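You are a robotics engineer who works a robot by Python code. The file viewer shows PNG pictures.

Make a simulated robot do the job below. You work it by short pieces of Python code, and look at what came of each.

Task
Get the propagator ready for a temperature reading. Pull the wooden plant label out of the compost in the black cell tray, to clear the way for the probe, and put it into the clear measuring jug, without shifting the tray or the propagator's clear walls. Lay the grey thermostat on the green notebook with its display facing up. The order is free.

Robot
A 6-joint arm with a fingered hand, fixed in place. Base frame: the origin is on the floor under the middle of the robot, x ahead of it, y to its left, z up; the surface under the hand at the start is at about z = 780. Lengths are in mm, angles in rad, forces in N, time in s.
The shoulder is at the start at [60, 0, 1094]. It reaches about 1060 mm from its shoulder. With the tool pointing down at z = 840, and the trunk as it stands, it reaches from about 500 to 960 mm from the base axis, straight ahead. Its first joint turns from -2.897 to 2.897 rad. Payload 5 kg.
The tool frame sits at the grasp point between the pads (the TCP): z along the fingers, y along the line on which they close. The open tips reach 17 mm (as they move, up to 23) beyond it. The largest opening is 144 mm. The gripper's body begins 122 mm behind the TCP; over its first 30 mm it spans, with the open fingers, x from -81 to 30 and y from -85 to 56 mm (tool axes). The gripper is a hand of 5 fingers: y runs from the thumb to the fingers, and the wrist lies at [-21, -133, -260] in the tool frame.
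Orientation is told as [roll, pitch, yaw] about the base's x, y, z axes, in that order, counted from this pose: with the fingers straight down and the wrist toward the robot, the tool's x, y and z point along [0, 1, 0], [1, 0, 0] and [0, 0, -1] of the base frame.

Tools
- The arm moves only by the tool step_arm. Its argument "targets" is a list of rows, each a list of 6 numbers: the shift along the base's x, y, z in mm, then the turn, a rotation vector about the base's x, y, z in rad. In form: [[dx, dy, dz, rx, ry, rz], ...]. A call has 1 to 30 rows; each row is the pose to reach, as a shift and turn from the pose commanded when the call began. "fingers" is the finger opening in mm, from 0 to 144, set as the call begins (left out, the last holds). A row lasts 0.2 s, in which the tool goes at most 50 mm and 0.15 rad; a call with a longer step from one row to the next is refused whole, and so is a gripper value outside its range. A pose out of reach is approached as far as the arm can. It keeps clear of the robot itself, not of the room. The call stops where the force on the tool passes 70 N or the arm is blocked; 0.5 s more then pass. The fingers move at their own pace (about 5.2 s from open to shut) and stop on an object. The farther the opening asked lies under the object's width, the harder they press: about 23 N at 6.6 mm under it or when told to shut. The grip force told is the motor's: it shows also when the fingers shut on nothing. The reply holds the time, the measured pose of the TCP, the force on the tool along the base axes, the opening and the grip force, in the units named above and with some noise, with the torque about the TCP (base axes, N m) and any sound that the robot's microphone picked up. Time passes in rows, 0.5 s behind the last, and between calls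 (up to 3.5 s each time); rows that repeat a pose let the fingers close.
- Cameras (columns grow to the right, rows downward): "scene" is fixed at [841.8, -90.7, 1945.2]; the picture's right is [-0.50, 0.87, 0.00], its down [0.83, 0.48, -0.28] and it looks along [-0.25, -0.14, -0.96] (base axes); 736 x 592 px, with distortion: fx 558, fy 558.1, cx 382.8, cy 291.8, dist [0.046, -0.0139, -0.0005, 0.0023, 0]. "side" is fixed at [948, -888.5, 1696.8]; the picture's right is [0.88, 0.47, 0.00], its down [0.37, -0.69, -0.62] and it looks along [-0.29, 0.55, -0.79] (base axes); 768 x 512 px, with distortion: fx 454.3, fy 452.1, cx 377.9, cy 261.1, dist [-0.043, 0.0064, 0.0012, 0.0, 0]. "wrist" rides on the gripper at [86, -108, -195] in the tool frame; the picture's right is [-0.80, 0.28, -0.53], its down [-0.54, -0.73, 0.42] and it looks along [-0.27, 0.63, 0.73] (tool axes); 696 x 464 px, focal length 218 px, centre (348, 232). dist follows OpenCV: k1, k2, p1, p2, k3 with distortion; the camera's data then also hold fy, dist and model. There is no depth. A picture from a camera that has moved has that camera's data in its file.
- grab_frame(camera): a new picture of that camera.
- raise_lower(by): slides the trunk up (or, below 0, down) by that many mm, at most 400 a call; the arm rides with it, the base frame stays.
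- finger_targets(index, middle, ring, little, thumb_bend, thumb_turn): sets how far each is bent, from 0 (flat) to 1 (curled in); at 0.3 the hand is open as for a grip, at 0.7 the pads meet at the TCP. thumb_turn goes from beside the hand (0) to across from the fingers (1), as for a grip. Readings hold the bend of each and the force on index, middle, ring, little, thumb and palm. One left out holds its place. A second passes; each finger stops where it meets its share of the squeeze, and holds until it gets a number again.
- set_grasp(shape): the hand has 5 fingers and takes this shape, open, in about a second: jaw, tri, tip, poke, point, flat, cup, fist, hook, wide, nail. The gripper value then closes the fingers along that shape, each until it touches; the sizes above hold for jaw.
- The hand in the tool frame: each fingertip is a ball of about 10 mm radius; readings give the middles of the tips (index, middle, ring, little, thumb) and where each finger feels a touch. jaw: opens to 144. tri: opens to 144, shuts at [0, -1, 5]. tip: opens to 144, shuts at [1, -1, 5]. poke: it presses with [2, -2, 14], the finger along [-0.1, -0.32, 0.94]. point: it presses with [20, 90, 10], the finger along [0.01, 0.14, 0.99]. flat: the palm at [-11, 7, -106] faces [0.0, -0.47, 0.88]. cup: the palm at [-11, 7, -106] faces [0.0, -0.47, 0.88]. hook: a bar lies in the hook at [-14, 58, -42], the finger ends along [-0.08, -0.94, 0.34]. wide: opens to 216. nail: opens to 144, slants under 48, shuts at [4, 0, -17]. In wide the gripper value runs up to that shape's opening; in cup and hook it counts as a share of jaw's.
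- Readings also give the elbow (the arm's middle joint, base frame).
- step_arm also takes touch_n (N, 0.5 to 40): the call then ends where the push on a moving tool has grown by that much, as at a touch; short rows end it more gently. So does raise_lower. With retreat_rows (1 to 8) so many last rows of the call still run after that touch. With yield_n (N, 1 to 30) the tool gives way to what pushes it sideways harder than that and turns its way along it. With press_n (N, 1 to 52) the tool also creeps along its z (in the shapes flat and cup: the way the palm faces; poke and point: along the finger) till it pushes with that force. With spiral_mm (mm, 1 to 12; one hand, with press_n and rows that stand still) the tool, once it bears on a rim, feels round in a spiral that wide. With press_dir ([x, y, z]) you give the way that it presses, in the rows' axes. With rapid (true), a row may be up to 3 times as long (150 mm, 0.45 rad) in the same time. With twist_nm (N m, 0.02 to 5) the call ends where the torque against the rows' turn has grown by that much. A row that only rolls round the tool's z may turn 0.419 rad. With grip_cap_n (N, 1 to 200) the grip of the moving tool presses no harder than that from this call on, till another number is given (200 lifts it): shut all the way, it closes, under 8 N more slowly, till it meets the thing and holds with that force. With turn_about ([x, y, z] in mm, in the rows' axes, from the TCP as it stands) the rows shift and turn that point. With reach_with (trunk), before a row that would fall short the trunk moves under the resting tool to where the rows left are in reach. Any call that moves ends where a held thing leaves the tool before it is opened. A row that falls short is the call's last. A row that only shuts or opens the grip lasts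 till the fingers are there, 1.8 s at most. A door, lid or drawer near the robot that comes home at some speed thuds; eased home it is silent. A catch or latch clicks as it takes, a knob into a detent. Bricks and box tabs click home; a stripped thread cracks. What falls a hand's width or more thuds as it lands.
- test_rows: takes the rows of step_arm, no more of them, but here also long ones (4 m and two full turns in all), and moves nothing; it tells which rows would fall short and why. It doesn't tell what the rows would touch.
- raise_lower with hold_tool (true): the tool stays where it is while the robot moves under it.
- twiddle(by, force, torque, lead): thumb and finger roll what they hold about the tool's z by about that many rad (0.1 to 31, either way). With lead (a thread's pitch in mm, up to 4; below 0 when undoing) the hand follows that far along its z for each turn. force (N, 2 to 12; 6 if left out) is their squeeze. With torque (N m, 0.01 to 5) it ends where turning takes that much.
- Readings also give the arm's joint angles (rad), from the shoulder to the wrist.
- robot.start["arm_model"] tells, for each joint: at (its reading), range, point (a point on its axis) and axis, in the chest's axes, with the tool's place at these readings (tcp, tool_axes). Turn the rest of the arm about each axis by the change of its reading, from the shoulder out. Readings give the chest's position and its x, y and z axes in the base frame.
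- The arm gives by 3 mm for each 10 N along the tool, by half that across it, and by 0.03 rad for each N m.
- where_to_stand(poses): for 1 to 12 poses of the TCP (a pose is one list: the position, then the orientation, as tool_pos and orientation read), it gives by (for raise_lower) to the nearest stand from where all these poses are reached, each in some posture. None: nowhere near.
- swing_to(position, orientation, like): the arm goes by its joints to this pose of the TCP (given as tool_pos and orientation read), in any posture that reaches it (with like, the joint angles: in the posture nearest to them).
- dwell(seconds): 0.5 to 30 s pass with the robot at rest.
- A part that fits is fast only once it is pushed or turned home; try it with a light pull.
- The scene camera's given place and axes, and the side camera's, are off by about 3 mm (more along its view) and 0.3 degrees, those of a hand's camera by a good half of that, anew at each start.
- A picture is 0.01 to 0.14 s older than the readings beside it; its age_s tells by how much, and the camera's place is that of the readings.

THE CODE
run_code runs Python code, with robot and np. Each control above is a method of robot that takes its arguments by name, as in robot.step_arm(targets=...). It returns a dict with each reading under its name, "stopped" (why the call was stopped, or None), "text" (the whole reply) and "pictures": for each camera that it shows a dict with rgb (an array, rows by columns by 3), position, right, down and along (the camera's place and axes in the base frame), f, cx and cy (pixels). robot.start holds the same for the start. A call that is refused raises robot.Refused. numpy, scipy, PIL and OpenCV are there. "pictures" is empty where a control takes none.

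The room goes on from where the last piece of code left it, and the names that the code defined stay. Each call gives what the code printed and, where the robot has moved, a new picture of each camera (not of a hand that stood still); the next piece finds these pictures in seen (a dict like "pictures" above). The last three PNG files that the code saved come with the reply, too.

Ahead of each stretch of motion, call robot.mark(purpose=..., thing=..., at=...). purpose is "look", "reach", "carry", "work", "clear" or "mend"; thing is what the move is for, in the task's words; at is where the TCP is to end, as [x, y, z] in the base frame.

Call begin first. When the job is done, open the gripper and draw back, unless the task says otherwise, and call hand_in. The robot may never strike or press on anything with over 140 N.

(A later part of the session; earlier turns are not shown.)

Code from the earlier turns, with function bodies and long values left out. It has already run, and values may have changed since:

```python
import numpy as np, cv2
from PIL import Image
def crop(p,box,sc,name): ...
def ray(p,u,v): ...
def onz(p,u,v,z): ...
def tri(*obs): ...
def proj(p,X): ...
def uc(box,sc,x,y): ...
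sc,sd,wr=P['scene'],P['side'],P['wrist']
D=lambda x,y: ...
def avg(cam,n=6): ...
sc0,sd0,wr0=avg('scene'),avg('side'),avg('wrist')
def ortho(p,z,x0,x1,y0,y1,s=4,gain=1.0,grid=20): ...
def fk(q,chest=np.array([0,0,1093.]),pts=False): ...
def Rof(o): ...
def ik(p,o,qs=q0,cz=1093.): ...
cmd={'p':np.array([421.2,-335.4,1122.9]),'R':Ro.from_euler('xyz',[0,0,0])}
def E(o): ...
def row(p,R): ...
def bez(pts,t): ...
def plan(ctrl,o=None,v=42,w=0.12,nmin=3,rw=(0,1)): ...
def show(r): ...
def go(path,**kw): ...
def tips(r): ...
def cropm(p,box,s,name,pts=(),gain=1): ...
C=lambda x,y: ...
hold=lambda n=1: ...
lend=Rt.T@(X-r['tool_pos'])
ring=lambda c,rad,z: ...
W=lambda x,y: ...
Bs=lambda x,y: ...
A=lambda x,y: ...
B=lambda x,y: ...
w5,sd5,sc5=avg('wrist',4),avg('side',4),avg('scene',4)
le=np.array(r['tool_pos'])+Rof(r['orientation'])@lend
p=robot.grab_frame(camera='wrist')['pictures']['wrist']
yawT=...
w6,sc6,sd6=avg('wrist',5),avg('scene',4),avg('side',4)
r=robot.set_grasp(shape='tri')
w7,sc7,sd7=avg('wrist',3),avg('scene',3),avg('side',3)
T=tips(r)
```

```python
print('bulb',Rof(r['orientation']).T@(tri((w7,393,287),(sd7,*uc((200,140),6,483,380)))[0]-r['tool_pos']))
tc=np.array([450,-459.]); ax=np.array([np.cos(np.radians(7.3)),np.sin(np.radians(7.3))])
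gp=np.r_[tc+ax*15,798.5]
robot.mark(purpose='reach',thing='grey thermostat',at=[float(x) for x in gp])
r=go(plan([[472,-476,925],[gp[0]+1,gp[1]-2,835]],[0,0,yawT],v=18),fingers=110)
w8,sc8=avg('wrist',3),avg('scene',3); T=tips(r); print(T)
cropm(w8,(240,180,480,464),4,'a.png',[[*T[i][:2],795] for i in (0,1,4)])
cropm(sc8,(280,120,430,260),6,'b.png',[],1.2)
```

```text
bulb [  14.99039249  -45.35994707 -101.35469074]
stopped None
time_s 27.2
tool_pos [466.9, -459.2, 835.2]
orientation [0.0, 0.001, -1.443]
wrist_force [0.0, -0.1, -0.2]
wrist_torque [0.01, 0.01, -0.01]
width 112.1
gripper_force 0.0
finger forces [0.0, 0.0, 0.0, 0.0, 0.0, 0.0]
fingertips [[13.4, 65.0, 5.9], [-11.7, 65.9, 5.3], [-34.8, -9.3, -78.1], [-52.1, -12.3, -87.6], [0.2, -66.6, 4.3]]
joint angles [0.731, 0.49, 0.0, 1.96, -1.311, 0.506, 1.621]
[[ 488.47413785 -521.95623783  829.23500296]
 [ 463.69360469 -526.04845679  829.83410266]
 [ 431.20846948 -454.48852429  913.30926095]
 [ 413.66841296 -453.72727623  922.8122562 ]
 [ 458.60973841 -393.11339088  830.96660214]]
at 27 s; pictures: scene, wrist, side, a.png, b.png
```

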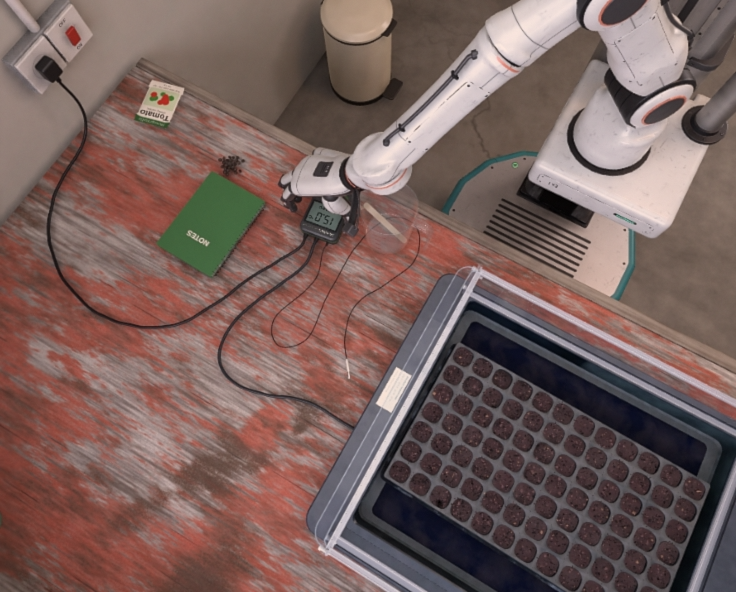

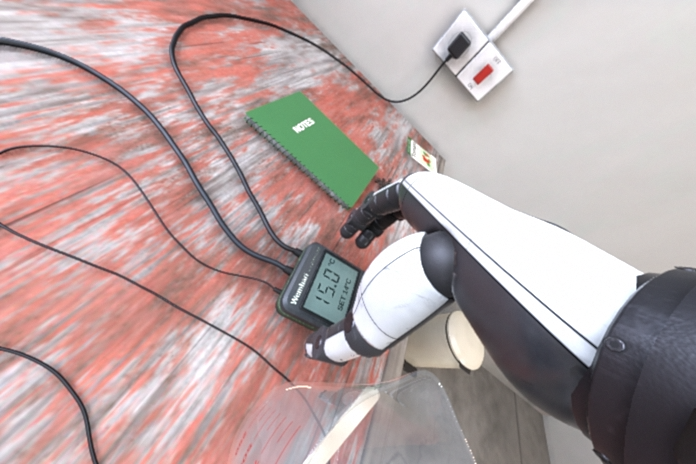

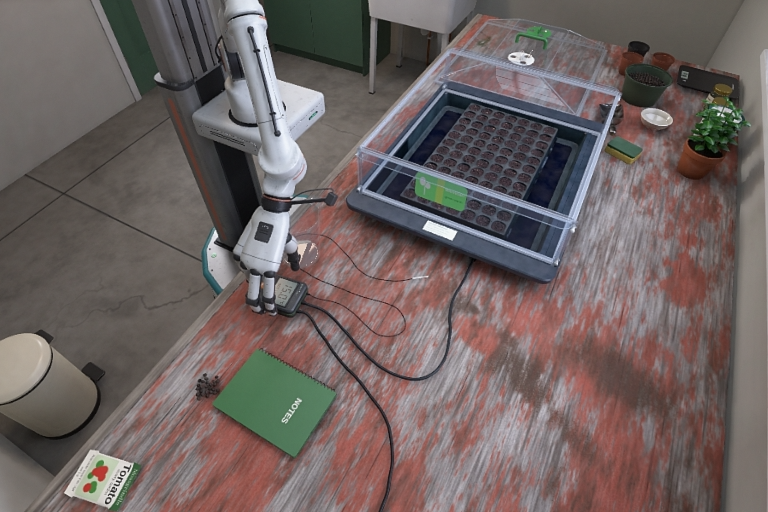

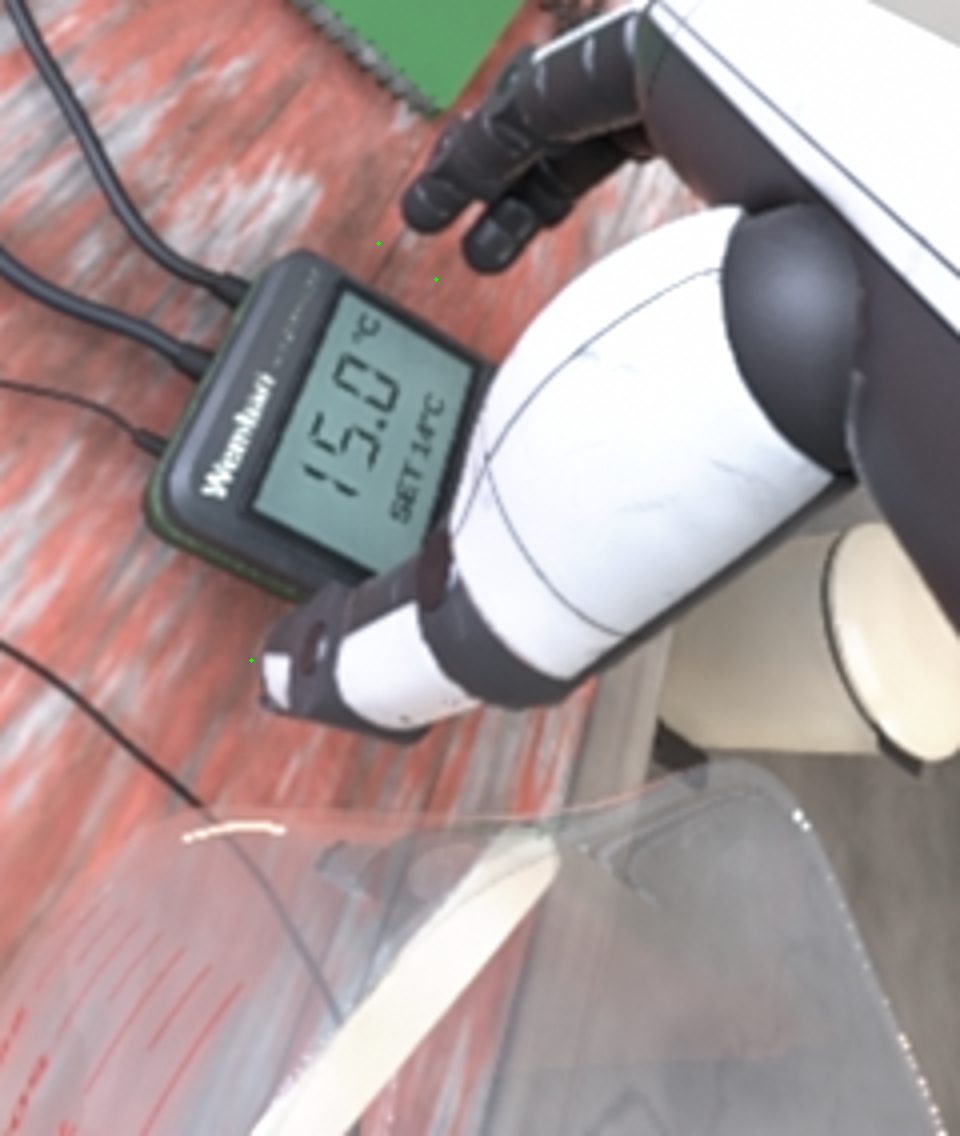

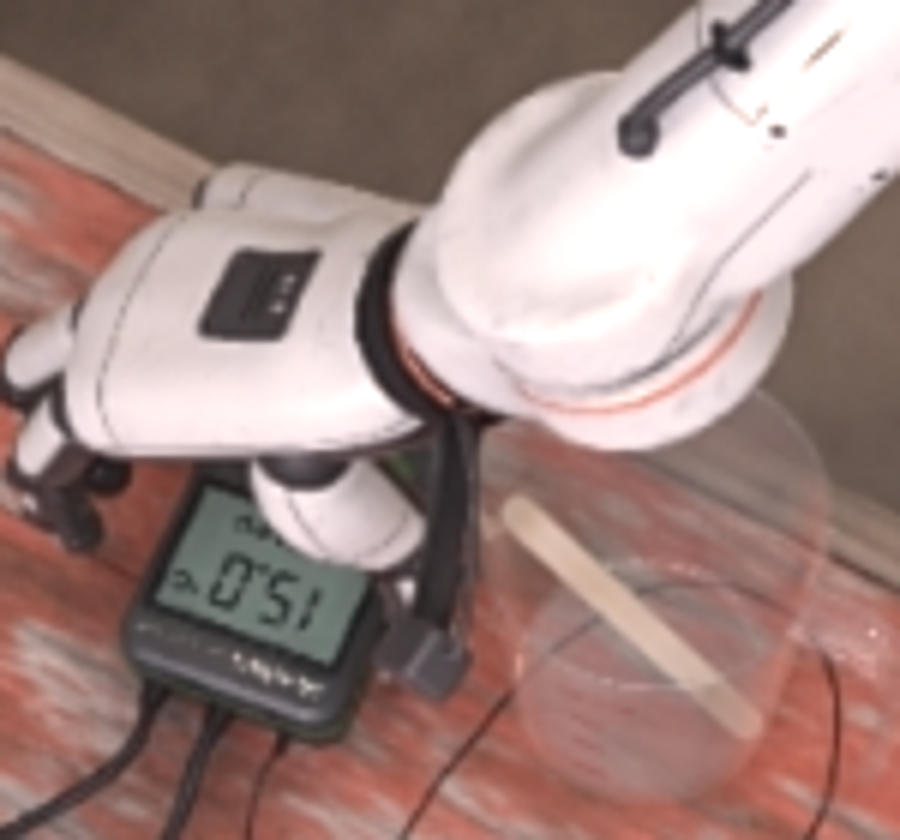

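```python
gp=np.array([463.5,-457.5,799.5])
robot.mark(purpose='reach',thing='grey thermostat',at=[float(x) for x in gp])
r=go(plan([gp],v=14),touch_n=5)
if not r['stopped']:
    r=go(hold(1),fingers=76,grip_cap_n=22)
w9=avg('wrist',3); T=tips(r); print(T)
cropm(w9,(240,180,480,464),4,'a.png')
```

```text
stopped None
time_s 29.1
tool_pos [462.4, -457.6, 799.8]
orientation [-0.002, 0.002, -1.443]
wrist_force [0.2, -0.3, -0.4]
wrist_torque [0.0, -0.01, -0.01]
width 112.1
gripper_force 0.1
finger forces [0.0, 0.0, 0.0, 0.1, 0.0, 0.0]
fingertips [[13.4, 65.0, 5.9], [-11.7, 65.9, 5.3], [-34.8, -9.3, -78.1], [-52.1, -12.3, -87.6], [0.2, -66.6, 4.3]]
joint angles [0.733, 0.557, 0.0, 1.969, -1.464, 0.478, 1.803]
stopped None
time_s 30.4
tool_pos [462.5, -457.5, 799.3]
orientation [0.0, 0.002, -1.443]
wrist_force [-0.3, 0.1, -0.5]
wrist_torque [-0.02, -0.05, -0.01]
width 83.3
gripper_force 21.8
finger forces [10.3, 10.1, 0.0, 0.0, 20.2, 0.1]
fingertips [[13.0, 50.3, 5.7], [-11.4, 51.5, 4.8], [-35.1, -9.6, -85.7], [-50.6, -9.9, -93.4], [0.3, -55.2, 3.3]]
joint angles [0.733, 0.559, 0.0, 1.969, -1.47, 0.478, 1.808]
mean force: [0.15, -0.1, 0.02]
touch: [[12.8, 42.8, 6.4], [-11.6, 43.1, 5.5], -, -, [0.5, -46.6, 3.6]]
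[[ 481.80319349 -505.72157083  793.49941147]
 [ 457.75533926 -510.02331749  794.39700967]
 [ 426.48457412 -452.62175885  885.01902859]
 [ 411.07470234 -454.31493595  892.71961319]
 [ 455.76155539 -402.70547602  796.11040653]]
at 30 s; pictures: scene, wrist, side, a.png
```

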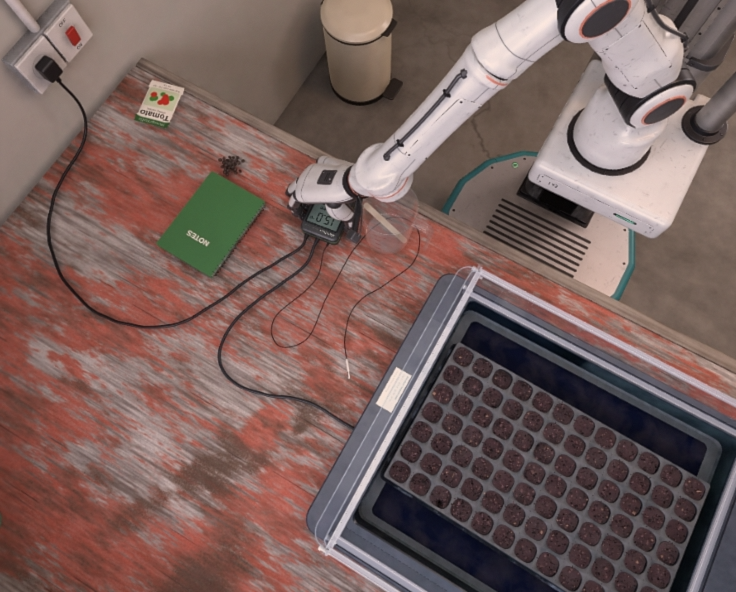

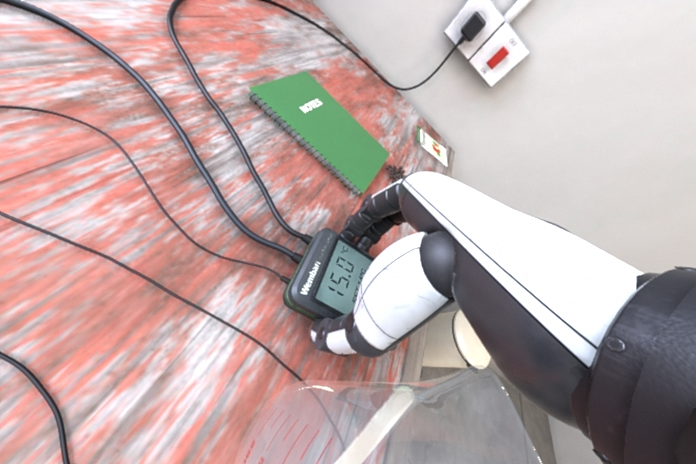

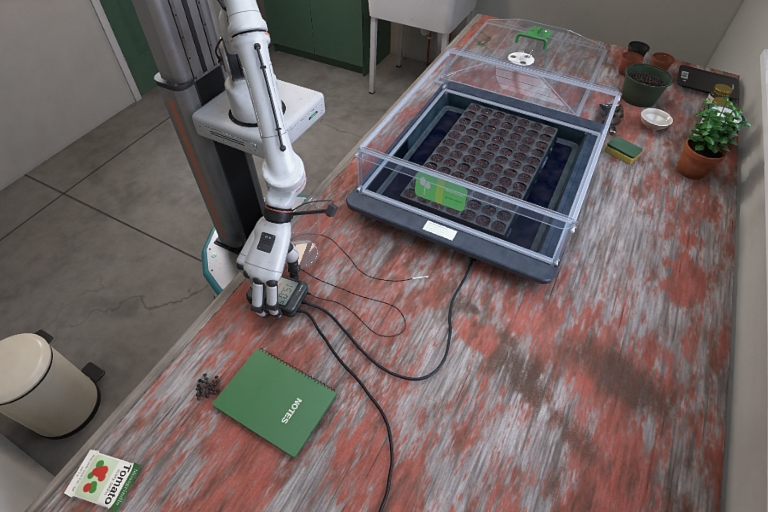

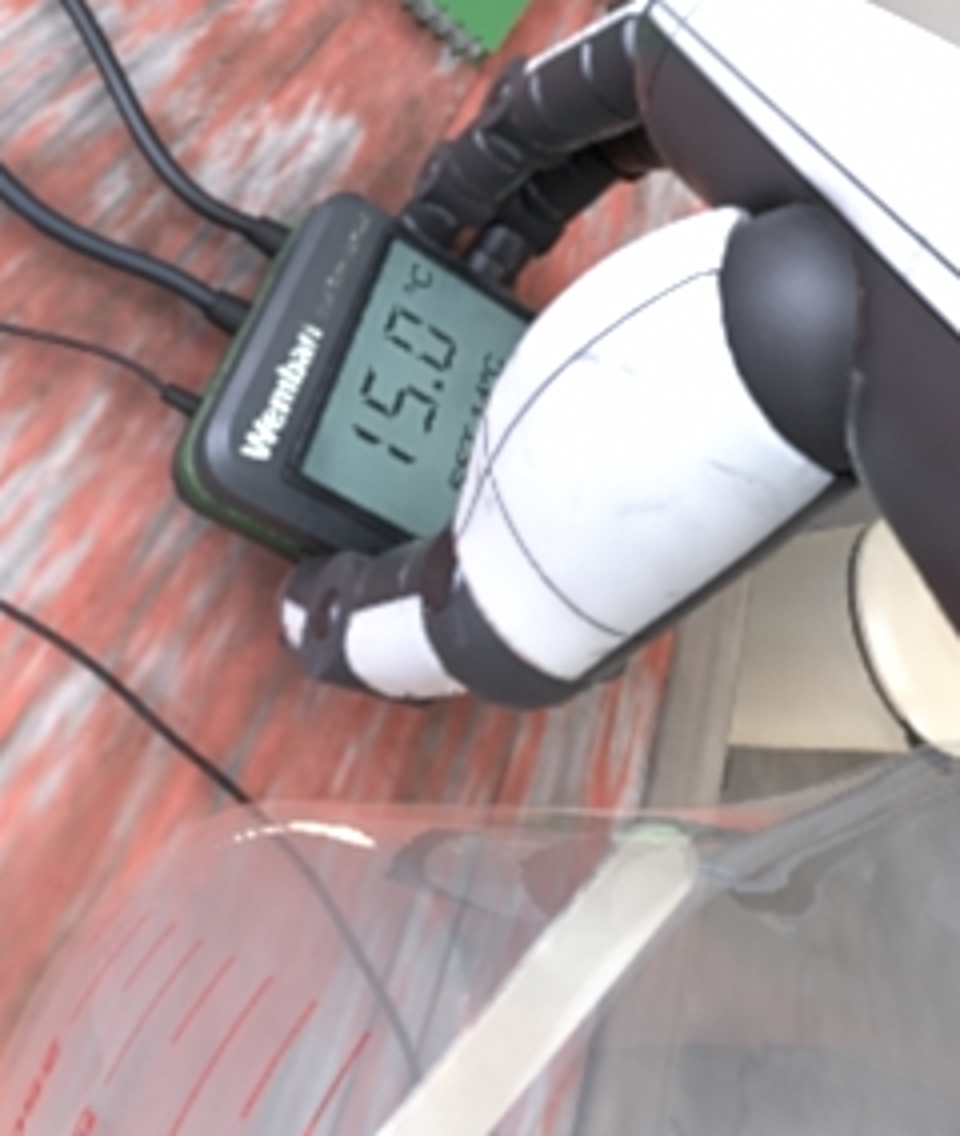

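```python
cropm(w9,(235,55,405,205),6,'a.png')
A=lambda x,y:(sc,*uc((140,140),6,x,y))
nb=[tri(A(432,186),(w9,389,153)),tri(A(753,372),(w9,362.5,194.5)),tri(A(432,828),(w9,249.5,88)),tri(A(100,622),(w9,306,70))]
print(nb,np.mean([n[0] for n in nb],0))
path=plan([[464,-465,875],[545,-665,885],[596,-674,828]],v=26)
print(np.array([p for p,_ in path]).round())
print(robot.test_rows(targets=[row(*x) for x in path]+[row([596,-674,803],cmd['R']),row([590,-665,900],cmd['R'])])['text'])
```

```text
[(array([ 492. , -742.9,  792.7]), [1.5, 1.5]), (array([ 493.8, -596.2,  790.5]), [0.1, 0.1]), (array([ 701.2, -599.2,  792.6]), [2.5, 2.5]), (array([ 698.2, -745.8,  794.1]), [0.6, 0.6])] [ 596.3   -671.025  792.475]
[[ 464. -458.  804.]
 [ 466. -464.  818.]
 [ 472. -481.  836.]
 [ 481. -501.  848.]
 [ 490. -523.  856.]
 [ 501. -546.  861.]
 [ 512. -568.  864.]
 [ 524. -590.  864.]
 [ 537. -612.  863.]
 [ 551. -633.  859.]
 [ 566. -652.  853.]
 [ 582. -668.  841.]
 [ 593. -673.  832.]
 [ 596. -674.  828.]]
every row is in reach
fingertips at the last pose, as now bent (base frame): [[609.0, -713.0, 895.0], [584.0, -717.0, 896.0], [554.0, -659.0, 986.0], [538.0, -661.0, 995.0], [584.0, -610.0, 897.0]]
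at 30 s; pictures: scene, wrist, side, a.png
```

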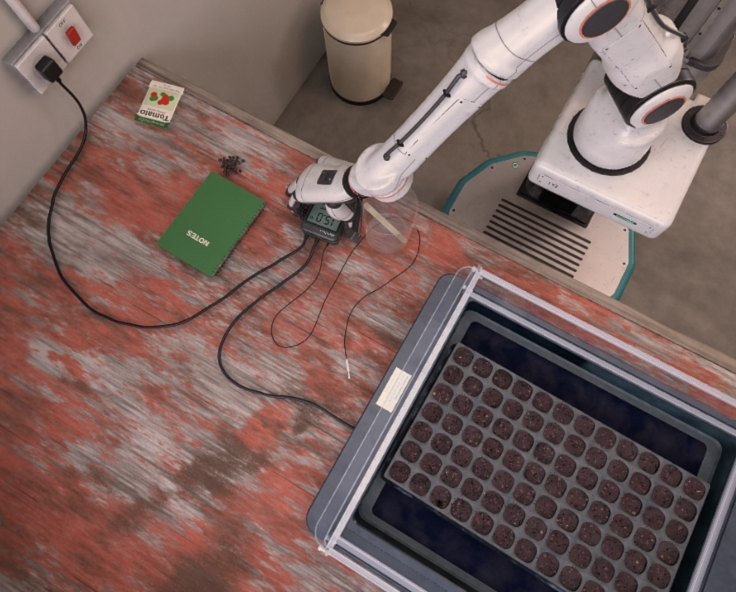

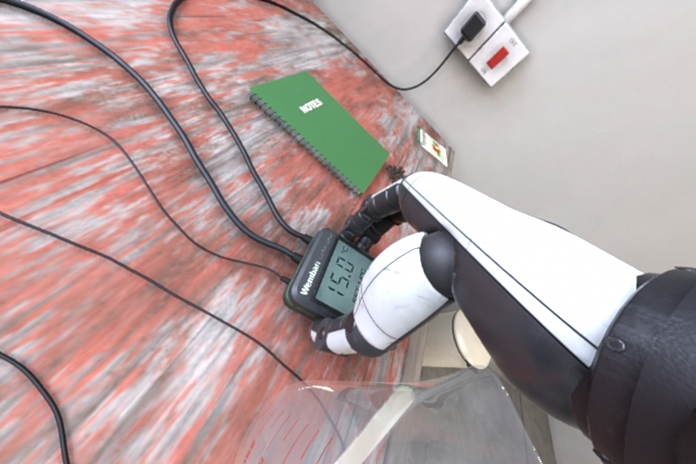

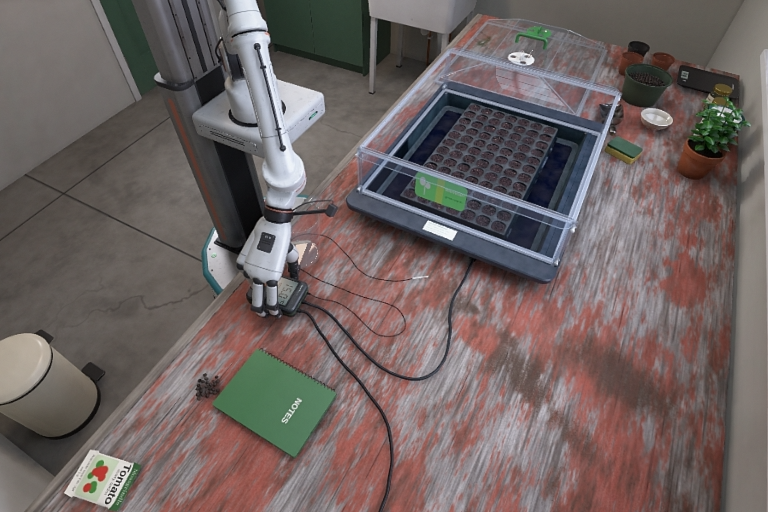

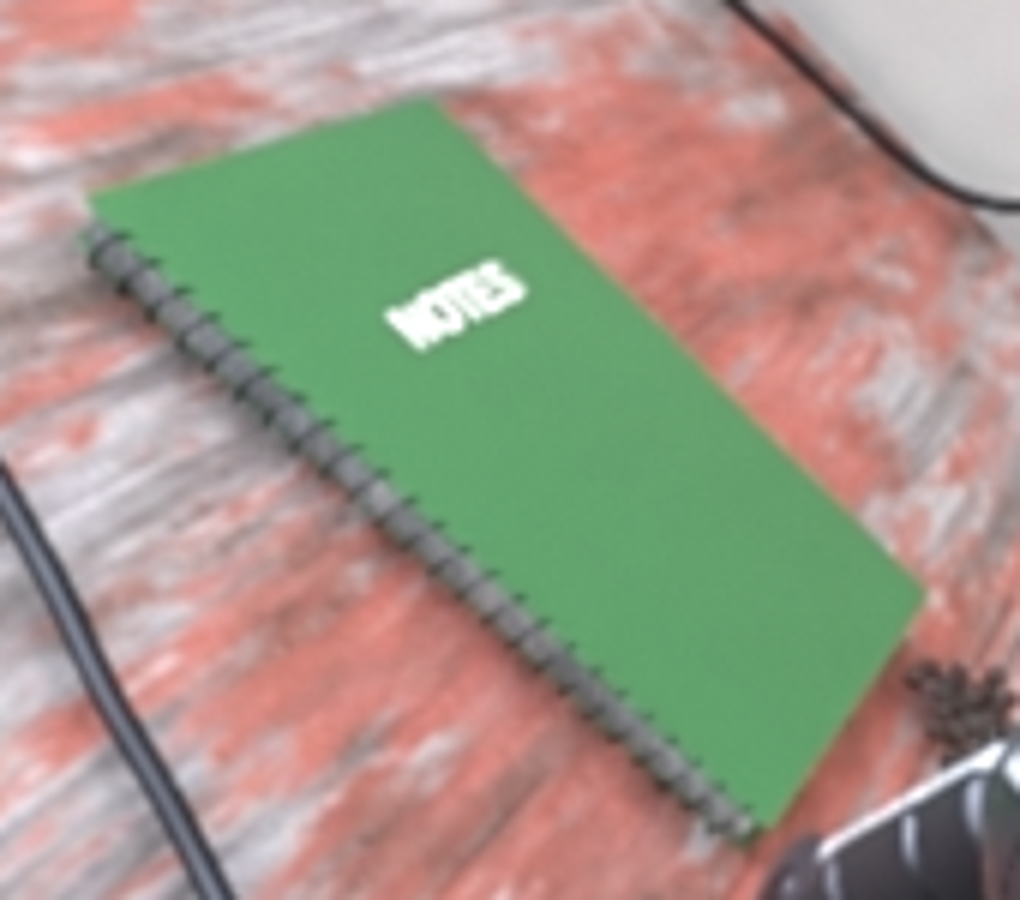

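```python
robot.mark(purpose='carry',thing='grey thermostat',at=[598,-670,811])
r=go(plan([[464,-465,885],[540,-662,895],[598,-670,835]],v=24))
w10,sd10=avg('wrist',3),avg('side',3)
cropm(w10,(200,160,440,400),4,'a.png')
cropm(sd10,(190,230,440,480),4,'b.png',[],1.2)
```

```text
stopped None
time_s 33.8
tool_pos [597.9, -670.3, 835.1]
orientation [-0.001, 0.006, -1.441]
wrist_force [-0.2, 0.7, -2.4]
wrist_torque [-0.02, 0.01, 0.11]
width 82.5
gripper_force 22.0
finger forces [10.4, 10.6, 0.0, 0.0, 21.3, 0.0]
fingertips [[11.9, 49.4, 5.3], [-11.7, 49.8, 6.3], [-36.2, -6.5, -93.4], [-51.8, -8.1, -100.0], [0.1, -55.4, 3.8]]
joint angles [0.826, 1.138, 0.0, 0.798, -0.768, 0.855, 0.712]
touch: [[11.7, 43.5, 6.6], [-12.9, 42.9, 6.0], -, -, [0.1, -47.3, 3.9]]
at 34 s; pictures: scene, wrist, side, a.png, b.png
```

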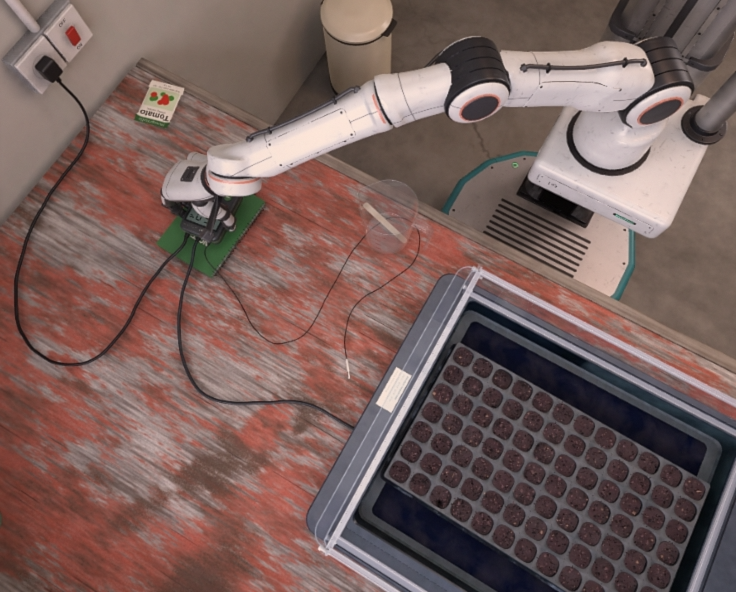

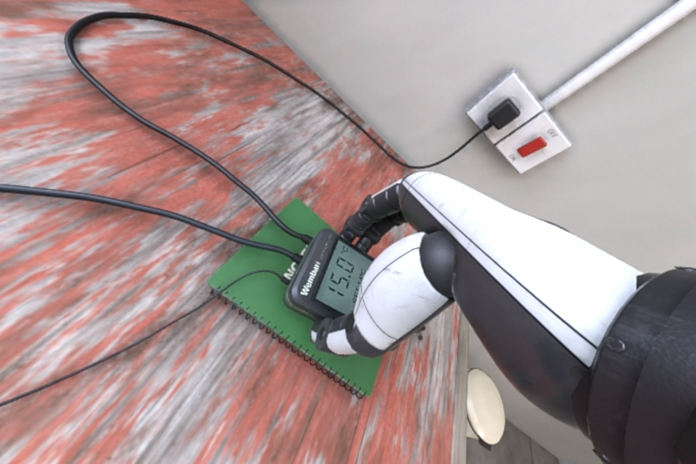

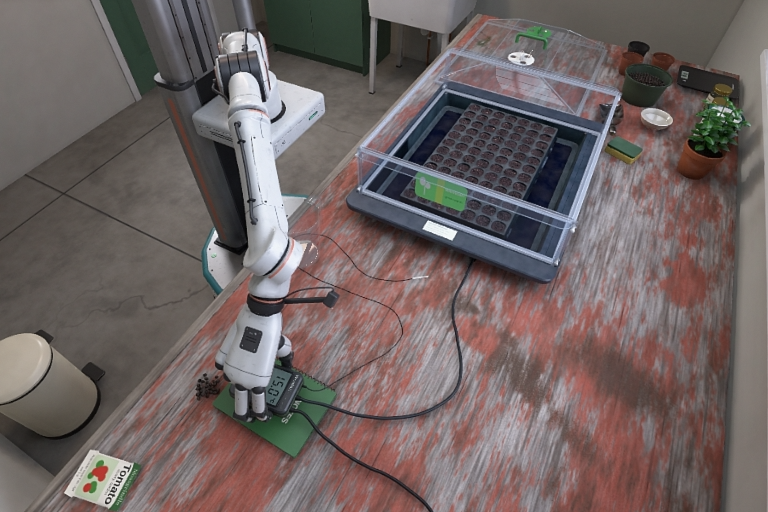

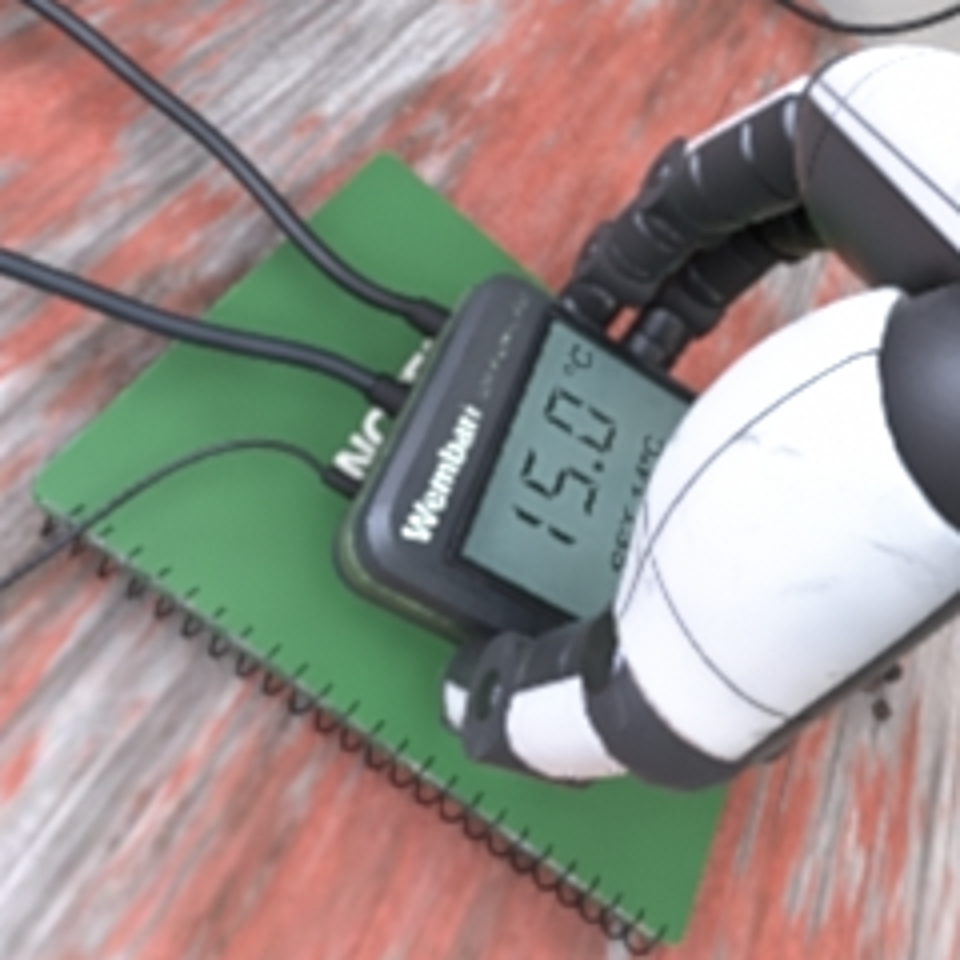

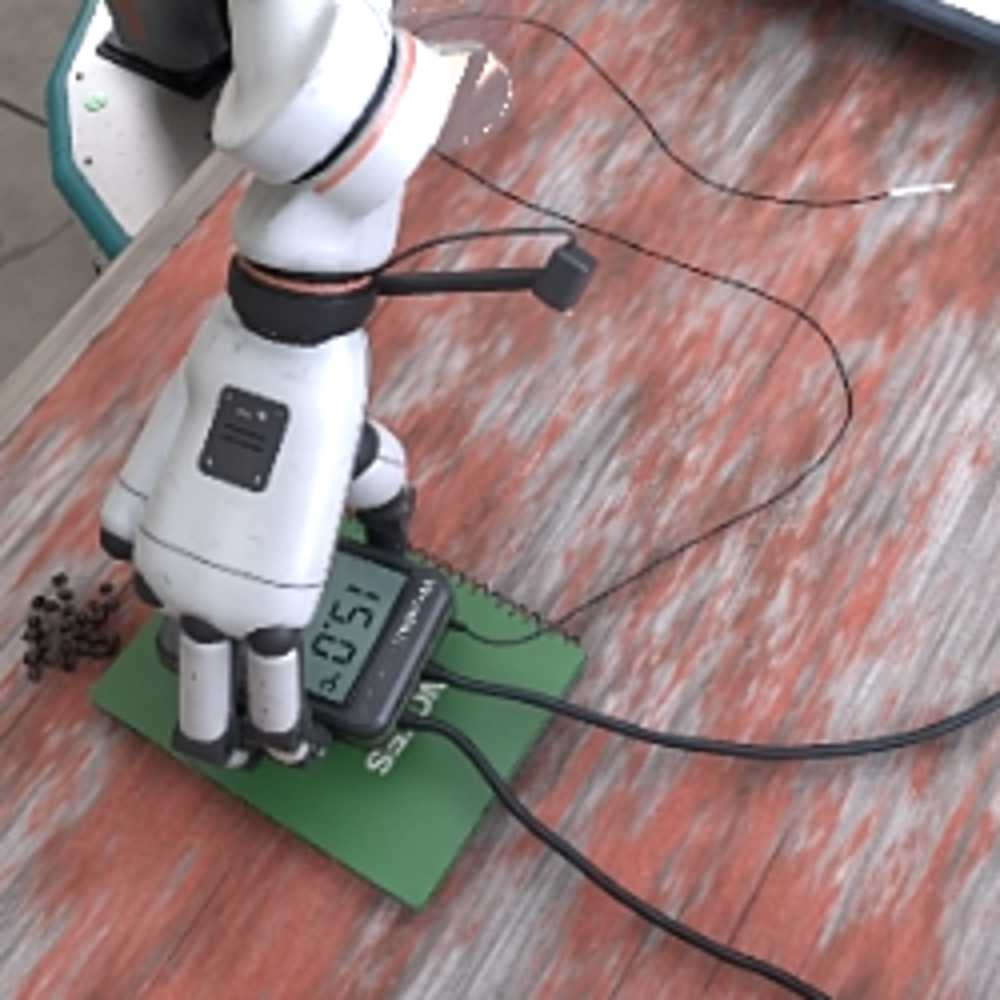

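```python
r=go([(np.array([598,-670,z]),cmd['R']) for z in (830,825,820,816,813.5,811.5,810,808.5,807,805.5)],touch_n=3)
print(r['text'])
```

```text
stopped stopped in row 9: the force on the tool changed by as much as was asked; the commanded pose now lies on the row's line, as far along as the tool got
time_s 36.1
tool_pos [598.5, -670.7, 811.5]
orientation [-0.003, 0.002, -1.439]
wrist_force [-1.0, -0.5, -0.5]
wrist_torque [-0.03, -0.04, 0.09]
width 82.5
gripper_force 22.1
finger forces [10.3, 10.7, 0.1, 0.1, 21.5, 0.0]
fingertips [[11.9, 49.4, 5.3], [-11.7, 49.8, 6.3], [-36.2, -6.5, -93.4], [-51.8, -8.1, -100.0], [0.1, -55.4, 3.8]]
joint angles [0.824, 1.169, 0.0, 0.798, -0.782, 0.822, 0.75]
touch: [[11.9, 42.1, 6.1], [-12.6, 42.9, 6.3], -, -, [-0.1, -47.1, 3.1]]
time_s: 36.1
tool_pos: [598.5, -670.7, 811.5]
orientation: [-0.003, 0.002, -1.439]
wrist_force: [-1.0, -0.5, -0.5]
wrist_torque: [-0.03, -0.04, 0.09]
width: 82.5
gripper_force: 22.1
shape: tri
bend: [0.48, 0.48, 1.0, 1.0, 0.46, 0.99]
finger forces: [10.3, 10.7, 0.1, 0.1, 21.5, 0.0]
fingertips: [[11.9, 49.4, 5.3], [-11.7, 49.8, 6.3], [-36.2, -6.5, -93.4], [-51.8, -8.1, -100.0], [0.1, -55.4, 3.8]]
touch: [[11.9, 42.1, 6.1], [-12.6, 42.9, 6.3], -, -, [-0.1, -47.1, 3.1]]
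joint angles: [0.824, 1.169, 0.0, 0.798, -0.782, 0.822, 0.75]
elbow: [292.9, -247.0, 1195.0]
joints allow a turn about the tool's z of: [0.349, -1.047]
trunk travel left (down, up): [-503.0, 87.0]
chest position: [2.3, -1.6, 1093.0]
chest axes: [[1.0, 0.0, -0.0012], [0.0, 1.0, 0.0015], [0.0012, -0.0015, 1.0]]
stopped in row 9: the force on the tool changed by as much as was asked; the commanded pose now lies on the row's line, as far along as the tool got
at 36 s; pictures: scene, wrist, side
```

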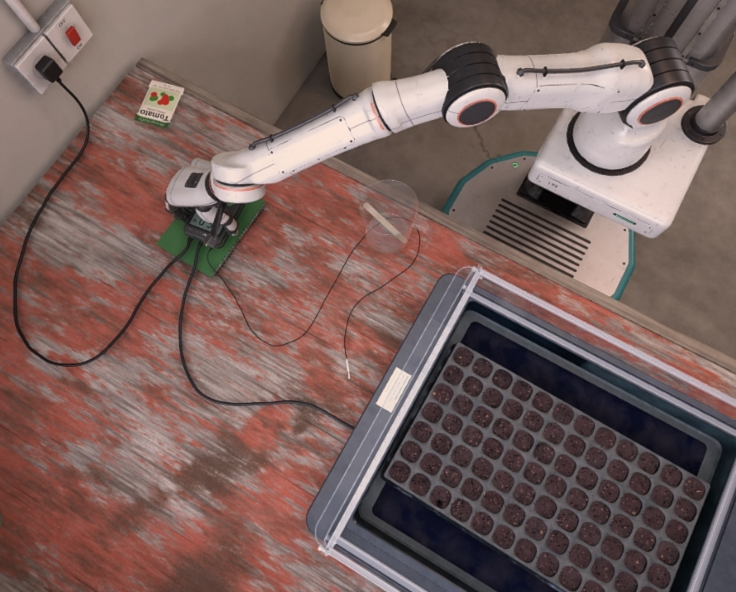

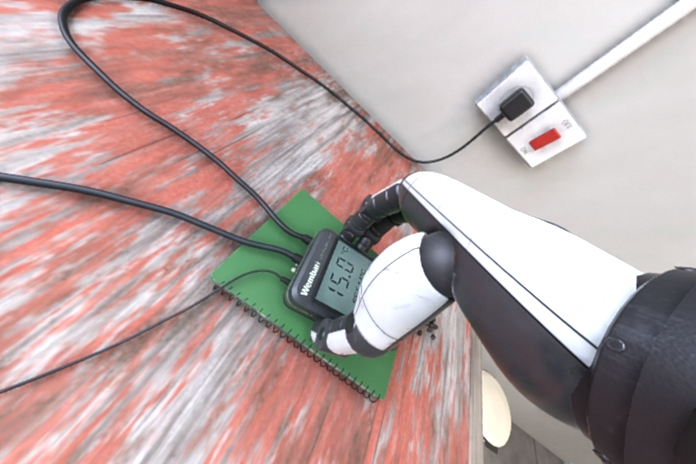

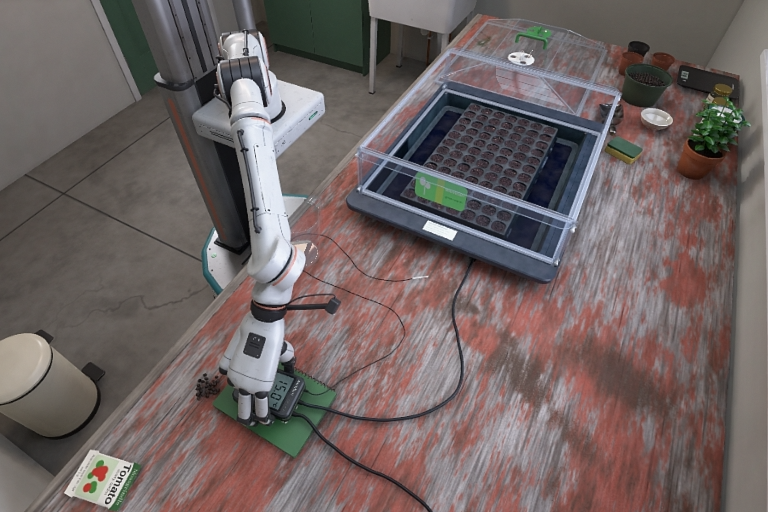

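```python
robot.mark(purpose='clear',thing='grey thermostat',at=[540,-610,1000])
r=go(hold(1),fingers=110)
if max(r['finger forces'])<1:
    r=go(plan([[598,-670,930],[540,-610,1000]],v=32),fingers=140)
w11,sd11,sc11=avg('wrist',4),avg('side',4),avg('scene',4)
cropm(w11,(200,200,380,380),5,'a.png')
cropm(sd11,(190,190,440,480),4,'b.png',[],1.2)
df=lambda a,b:np.clip(np.abs(a['rgb']-b['rgb']*a['rgb'].mean()/b['rgb'].mean())*4,0,255).astype(np.uint8)
Image.fromarray(np.hstack([df(sc11,sc0),np.pad(df(sd11,sd0),((0,80),(0,0),(0,0)))])).save('c.png')
```

```text
stopped None
time_s 37.6
tool_pos [598.3, -669.5, 812.4]
orientation [-0.002, 0.005, -1.443]
wrist_force [-0.1, 0.5, -0.1]
wrist_torque [-0.02, 0.0, -0.04]
width 110.6
gripper_force 0.2
finger forces [0.0, 0.0, 0.1, 0.0, 0.0, 0.1]
fingertips [[13.4, 64.1, 6.2], [-12.0, 65.4, 5.8], [-35.0, -10.3, -82.5], [-52.0, -12.4, -89.9], [0.3, -67.8, 3.8]]
joint angles [0.824, 1.168, 0.0, 0.799, -0.78, 0.822, 0.752]
mean force: [-0.28, 0.4, -0.02]
stopped None
time_s 40.8
tool_pos [536.8, -607.6, 1001.0]
orientation [0.0, 0.003, -1.443]
wrist_force [0.1, 0.7, 0.3]
wrist_torque [-0.02, -0.01, -0.03]
width 136.2
gripper_force 0.0
finger forces [0.0, 0.0, 0.0, 0.0, 0.0, 0.0]
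fingertips [[12.0, 80.0, 5.1], [-12.3, 80.6, 5.5], [-34.8, -9.3, -78.8], [-51.5, -12.0, -88.8], [-0.3, -81.5, 3.8]]
joint angles [0.829, 0.654, 0.0, 1.225, -0.754, 0.909, 0.656]
at 41 s; pictures: scene, wrist, side, a.png, b.png, c.png
```

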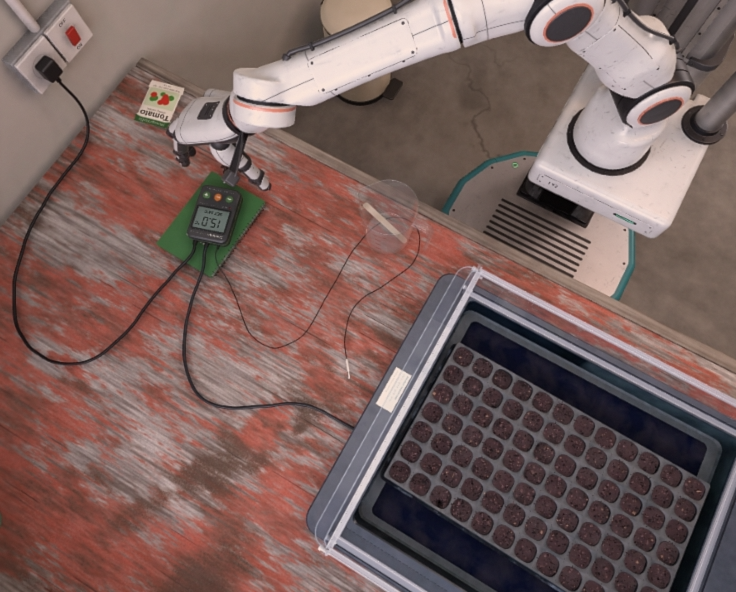

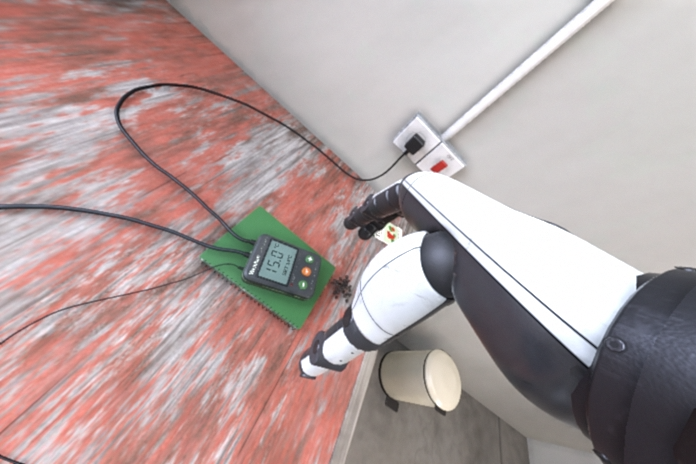

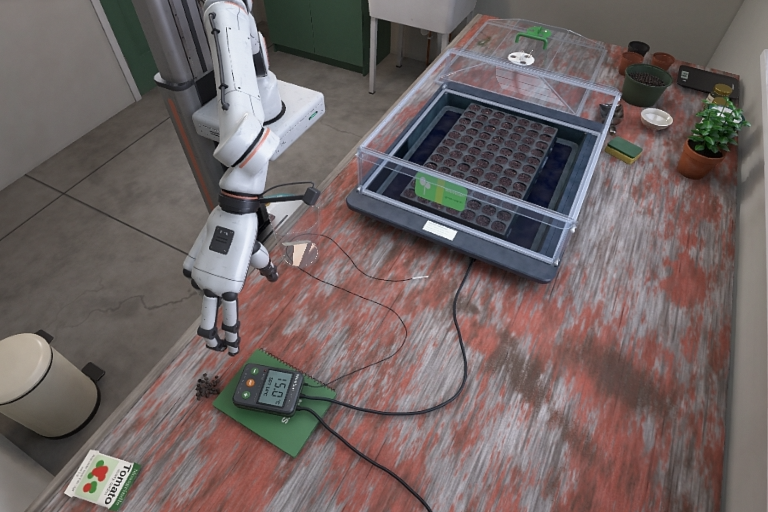

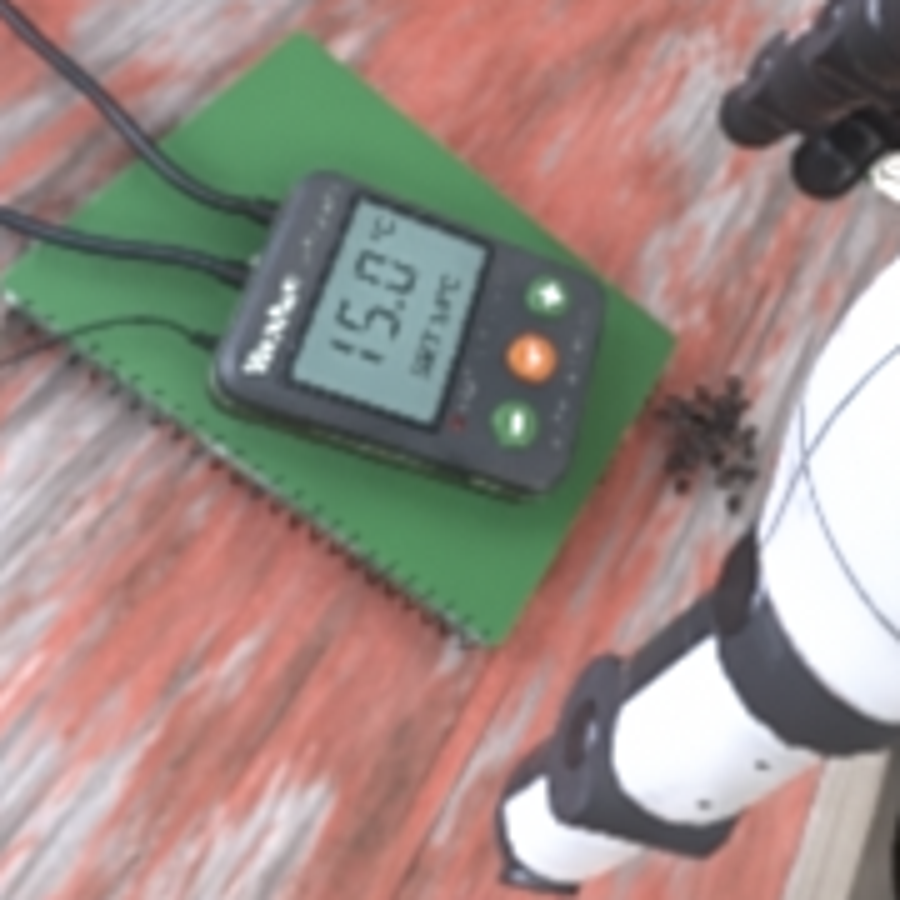

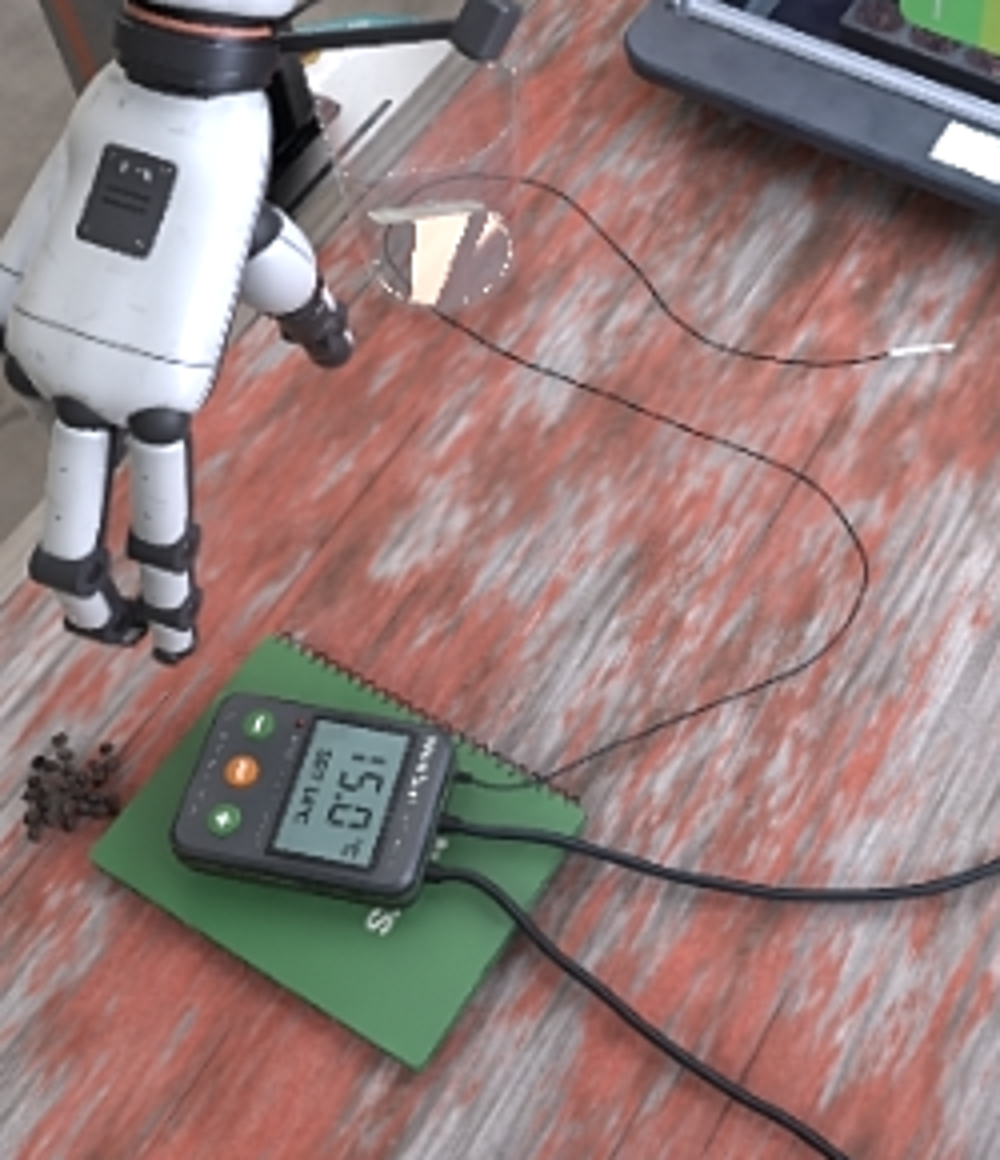

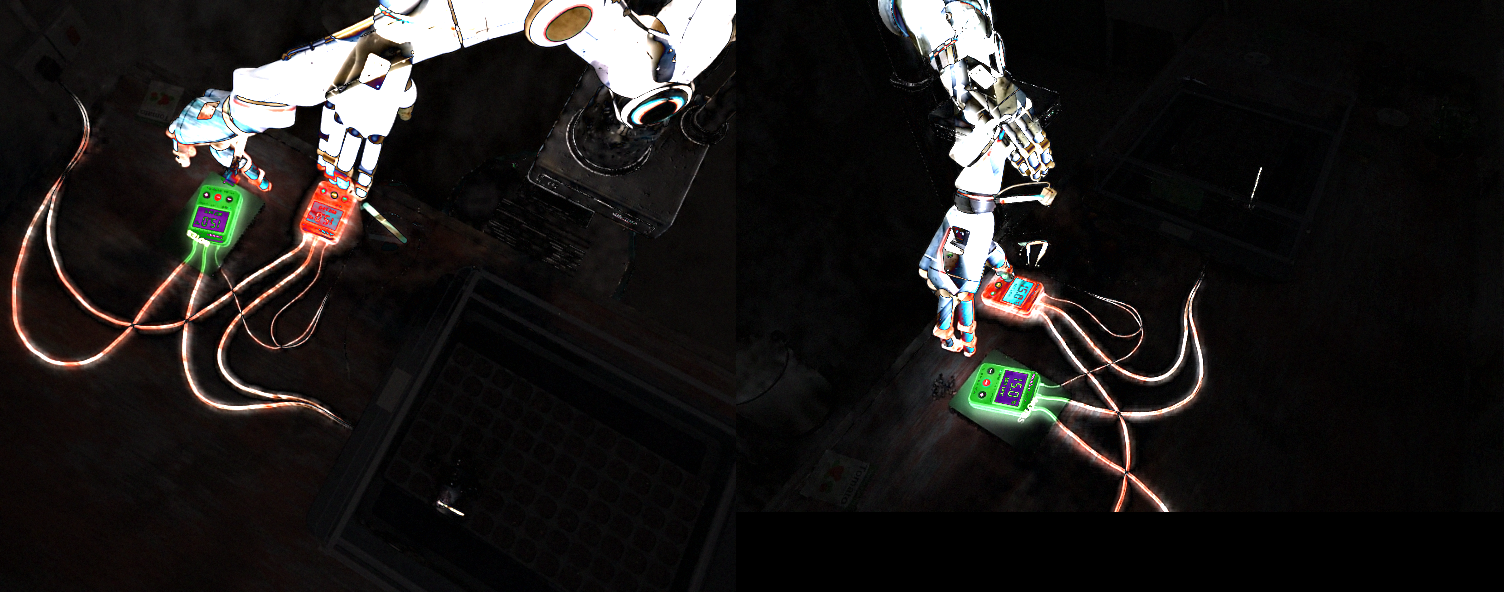

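```python
robot.dwell(seconds=3)
w12,sc12=avg('wrist',4),avg('scene',4)
Image.fromarray(np.hstack([ortho(p,792,470,720,-770,-580,2.6,g) for p,g in ((w11,1),(w12,1),(sc12,1.4))])).save('a.png')
a,b=[cv2.cvtColor(p['rgb'].astype(np.float32),cv2.COLOR_RGB2GRAY)[190:242,190:240] for p in (sc11,sc12)]
print(cv2.findTransformECC(a,b,np.eye(2,3,dtype=np.float32),cv2.MOTION_EUCLIDEAN))
Image.fromarray(np.hstack([ortho(p,852,700,900,-60,120,3,1.6,50) for p in (sc0,sc12)])).save('b.png')
```

```text
(0.9999608721898187, array([[ 1.0000000e+00,  2.0490839e-04, -3.1562690e-03],
       [-2.0490839e-04,  1.0000000e+00,  8.0011394e-03]], dtype=float32))
at 44 s; pictures: scene, wrist, side, a.png, b.png
```

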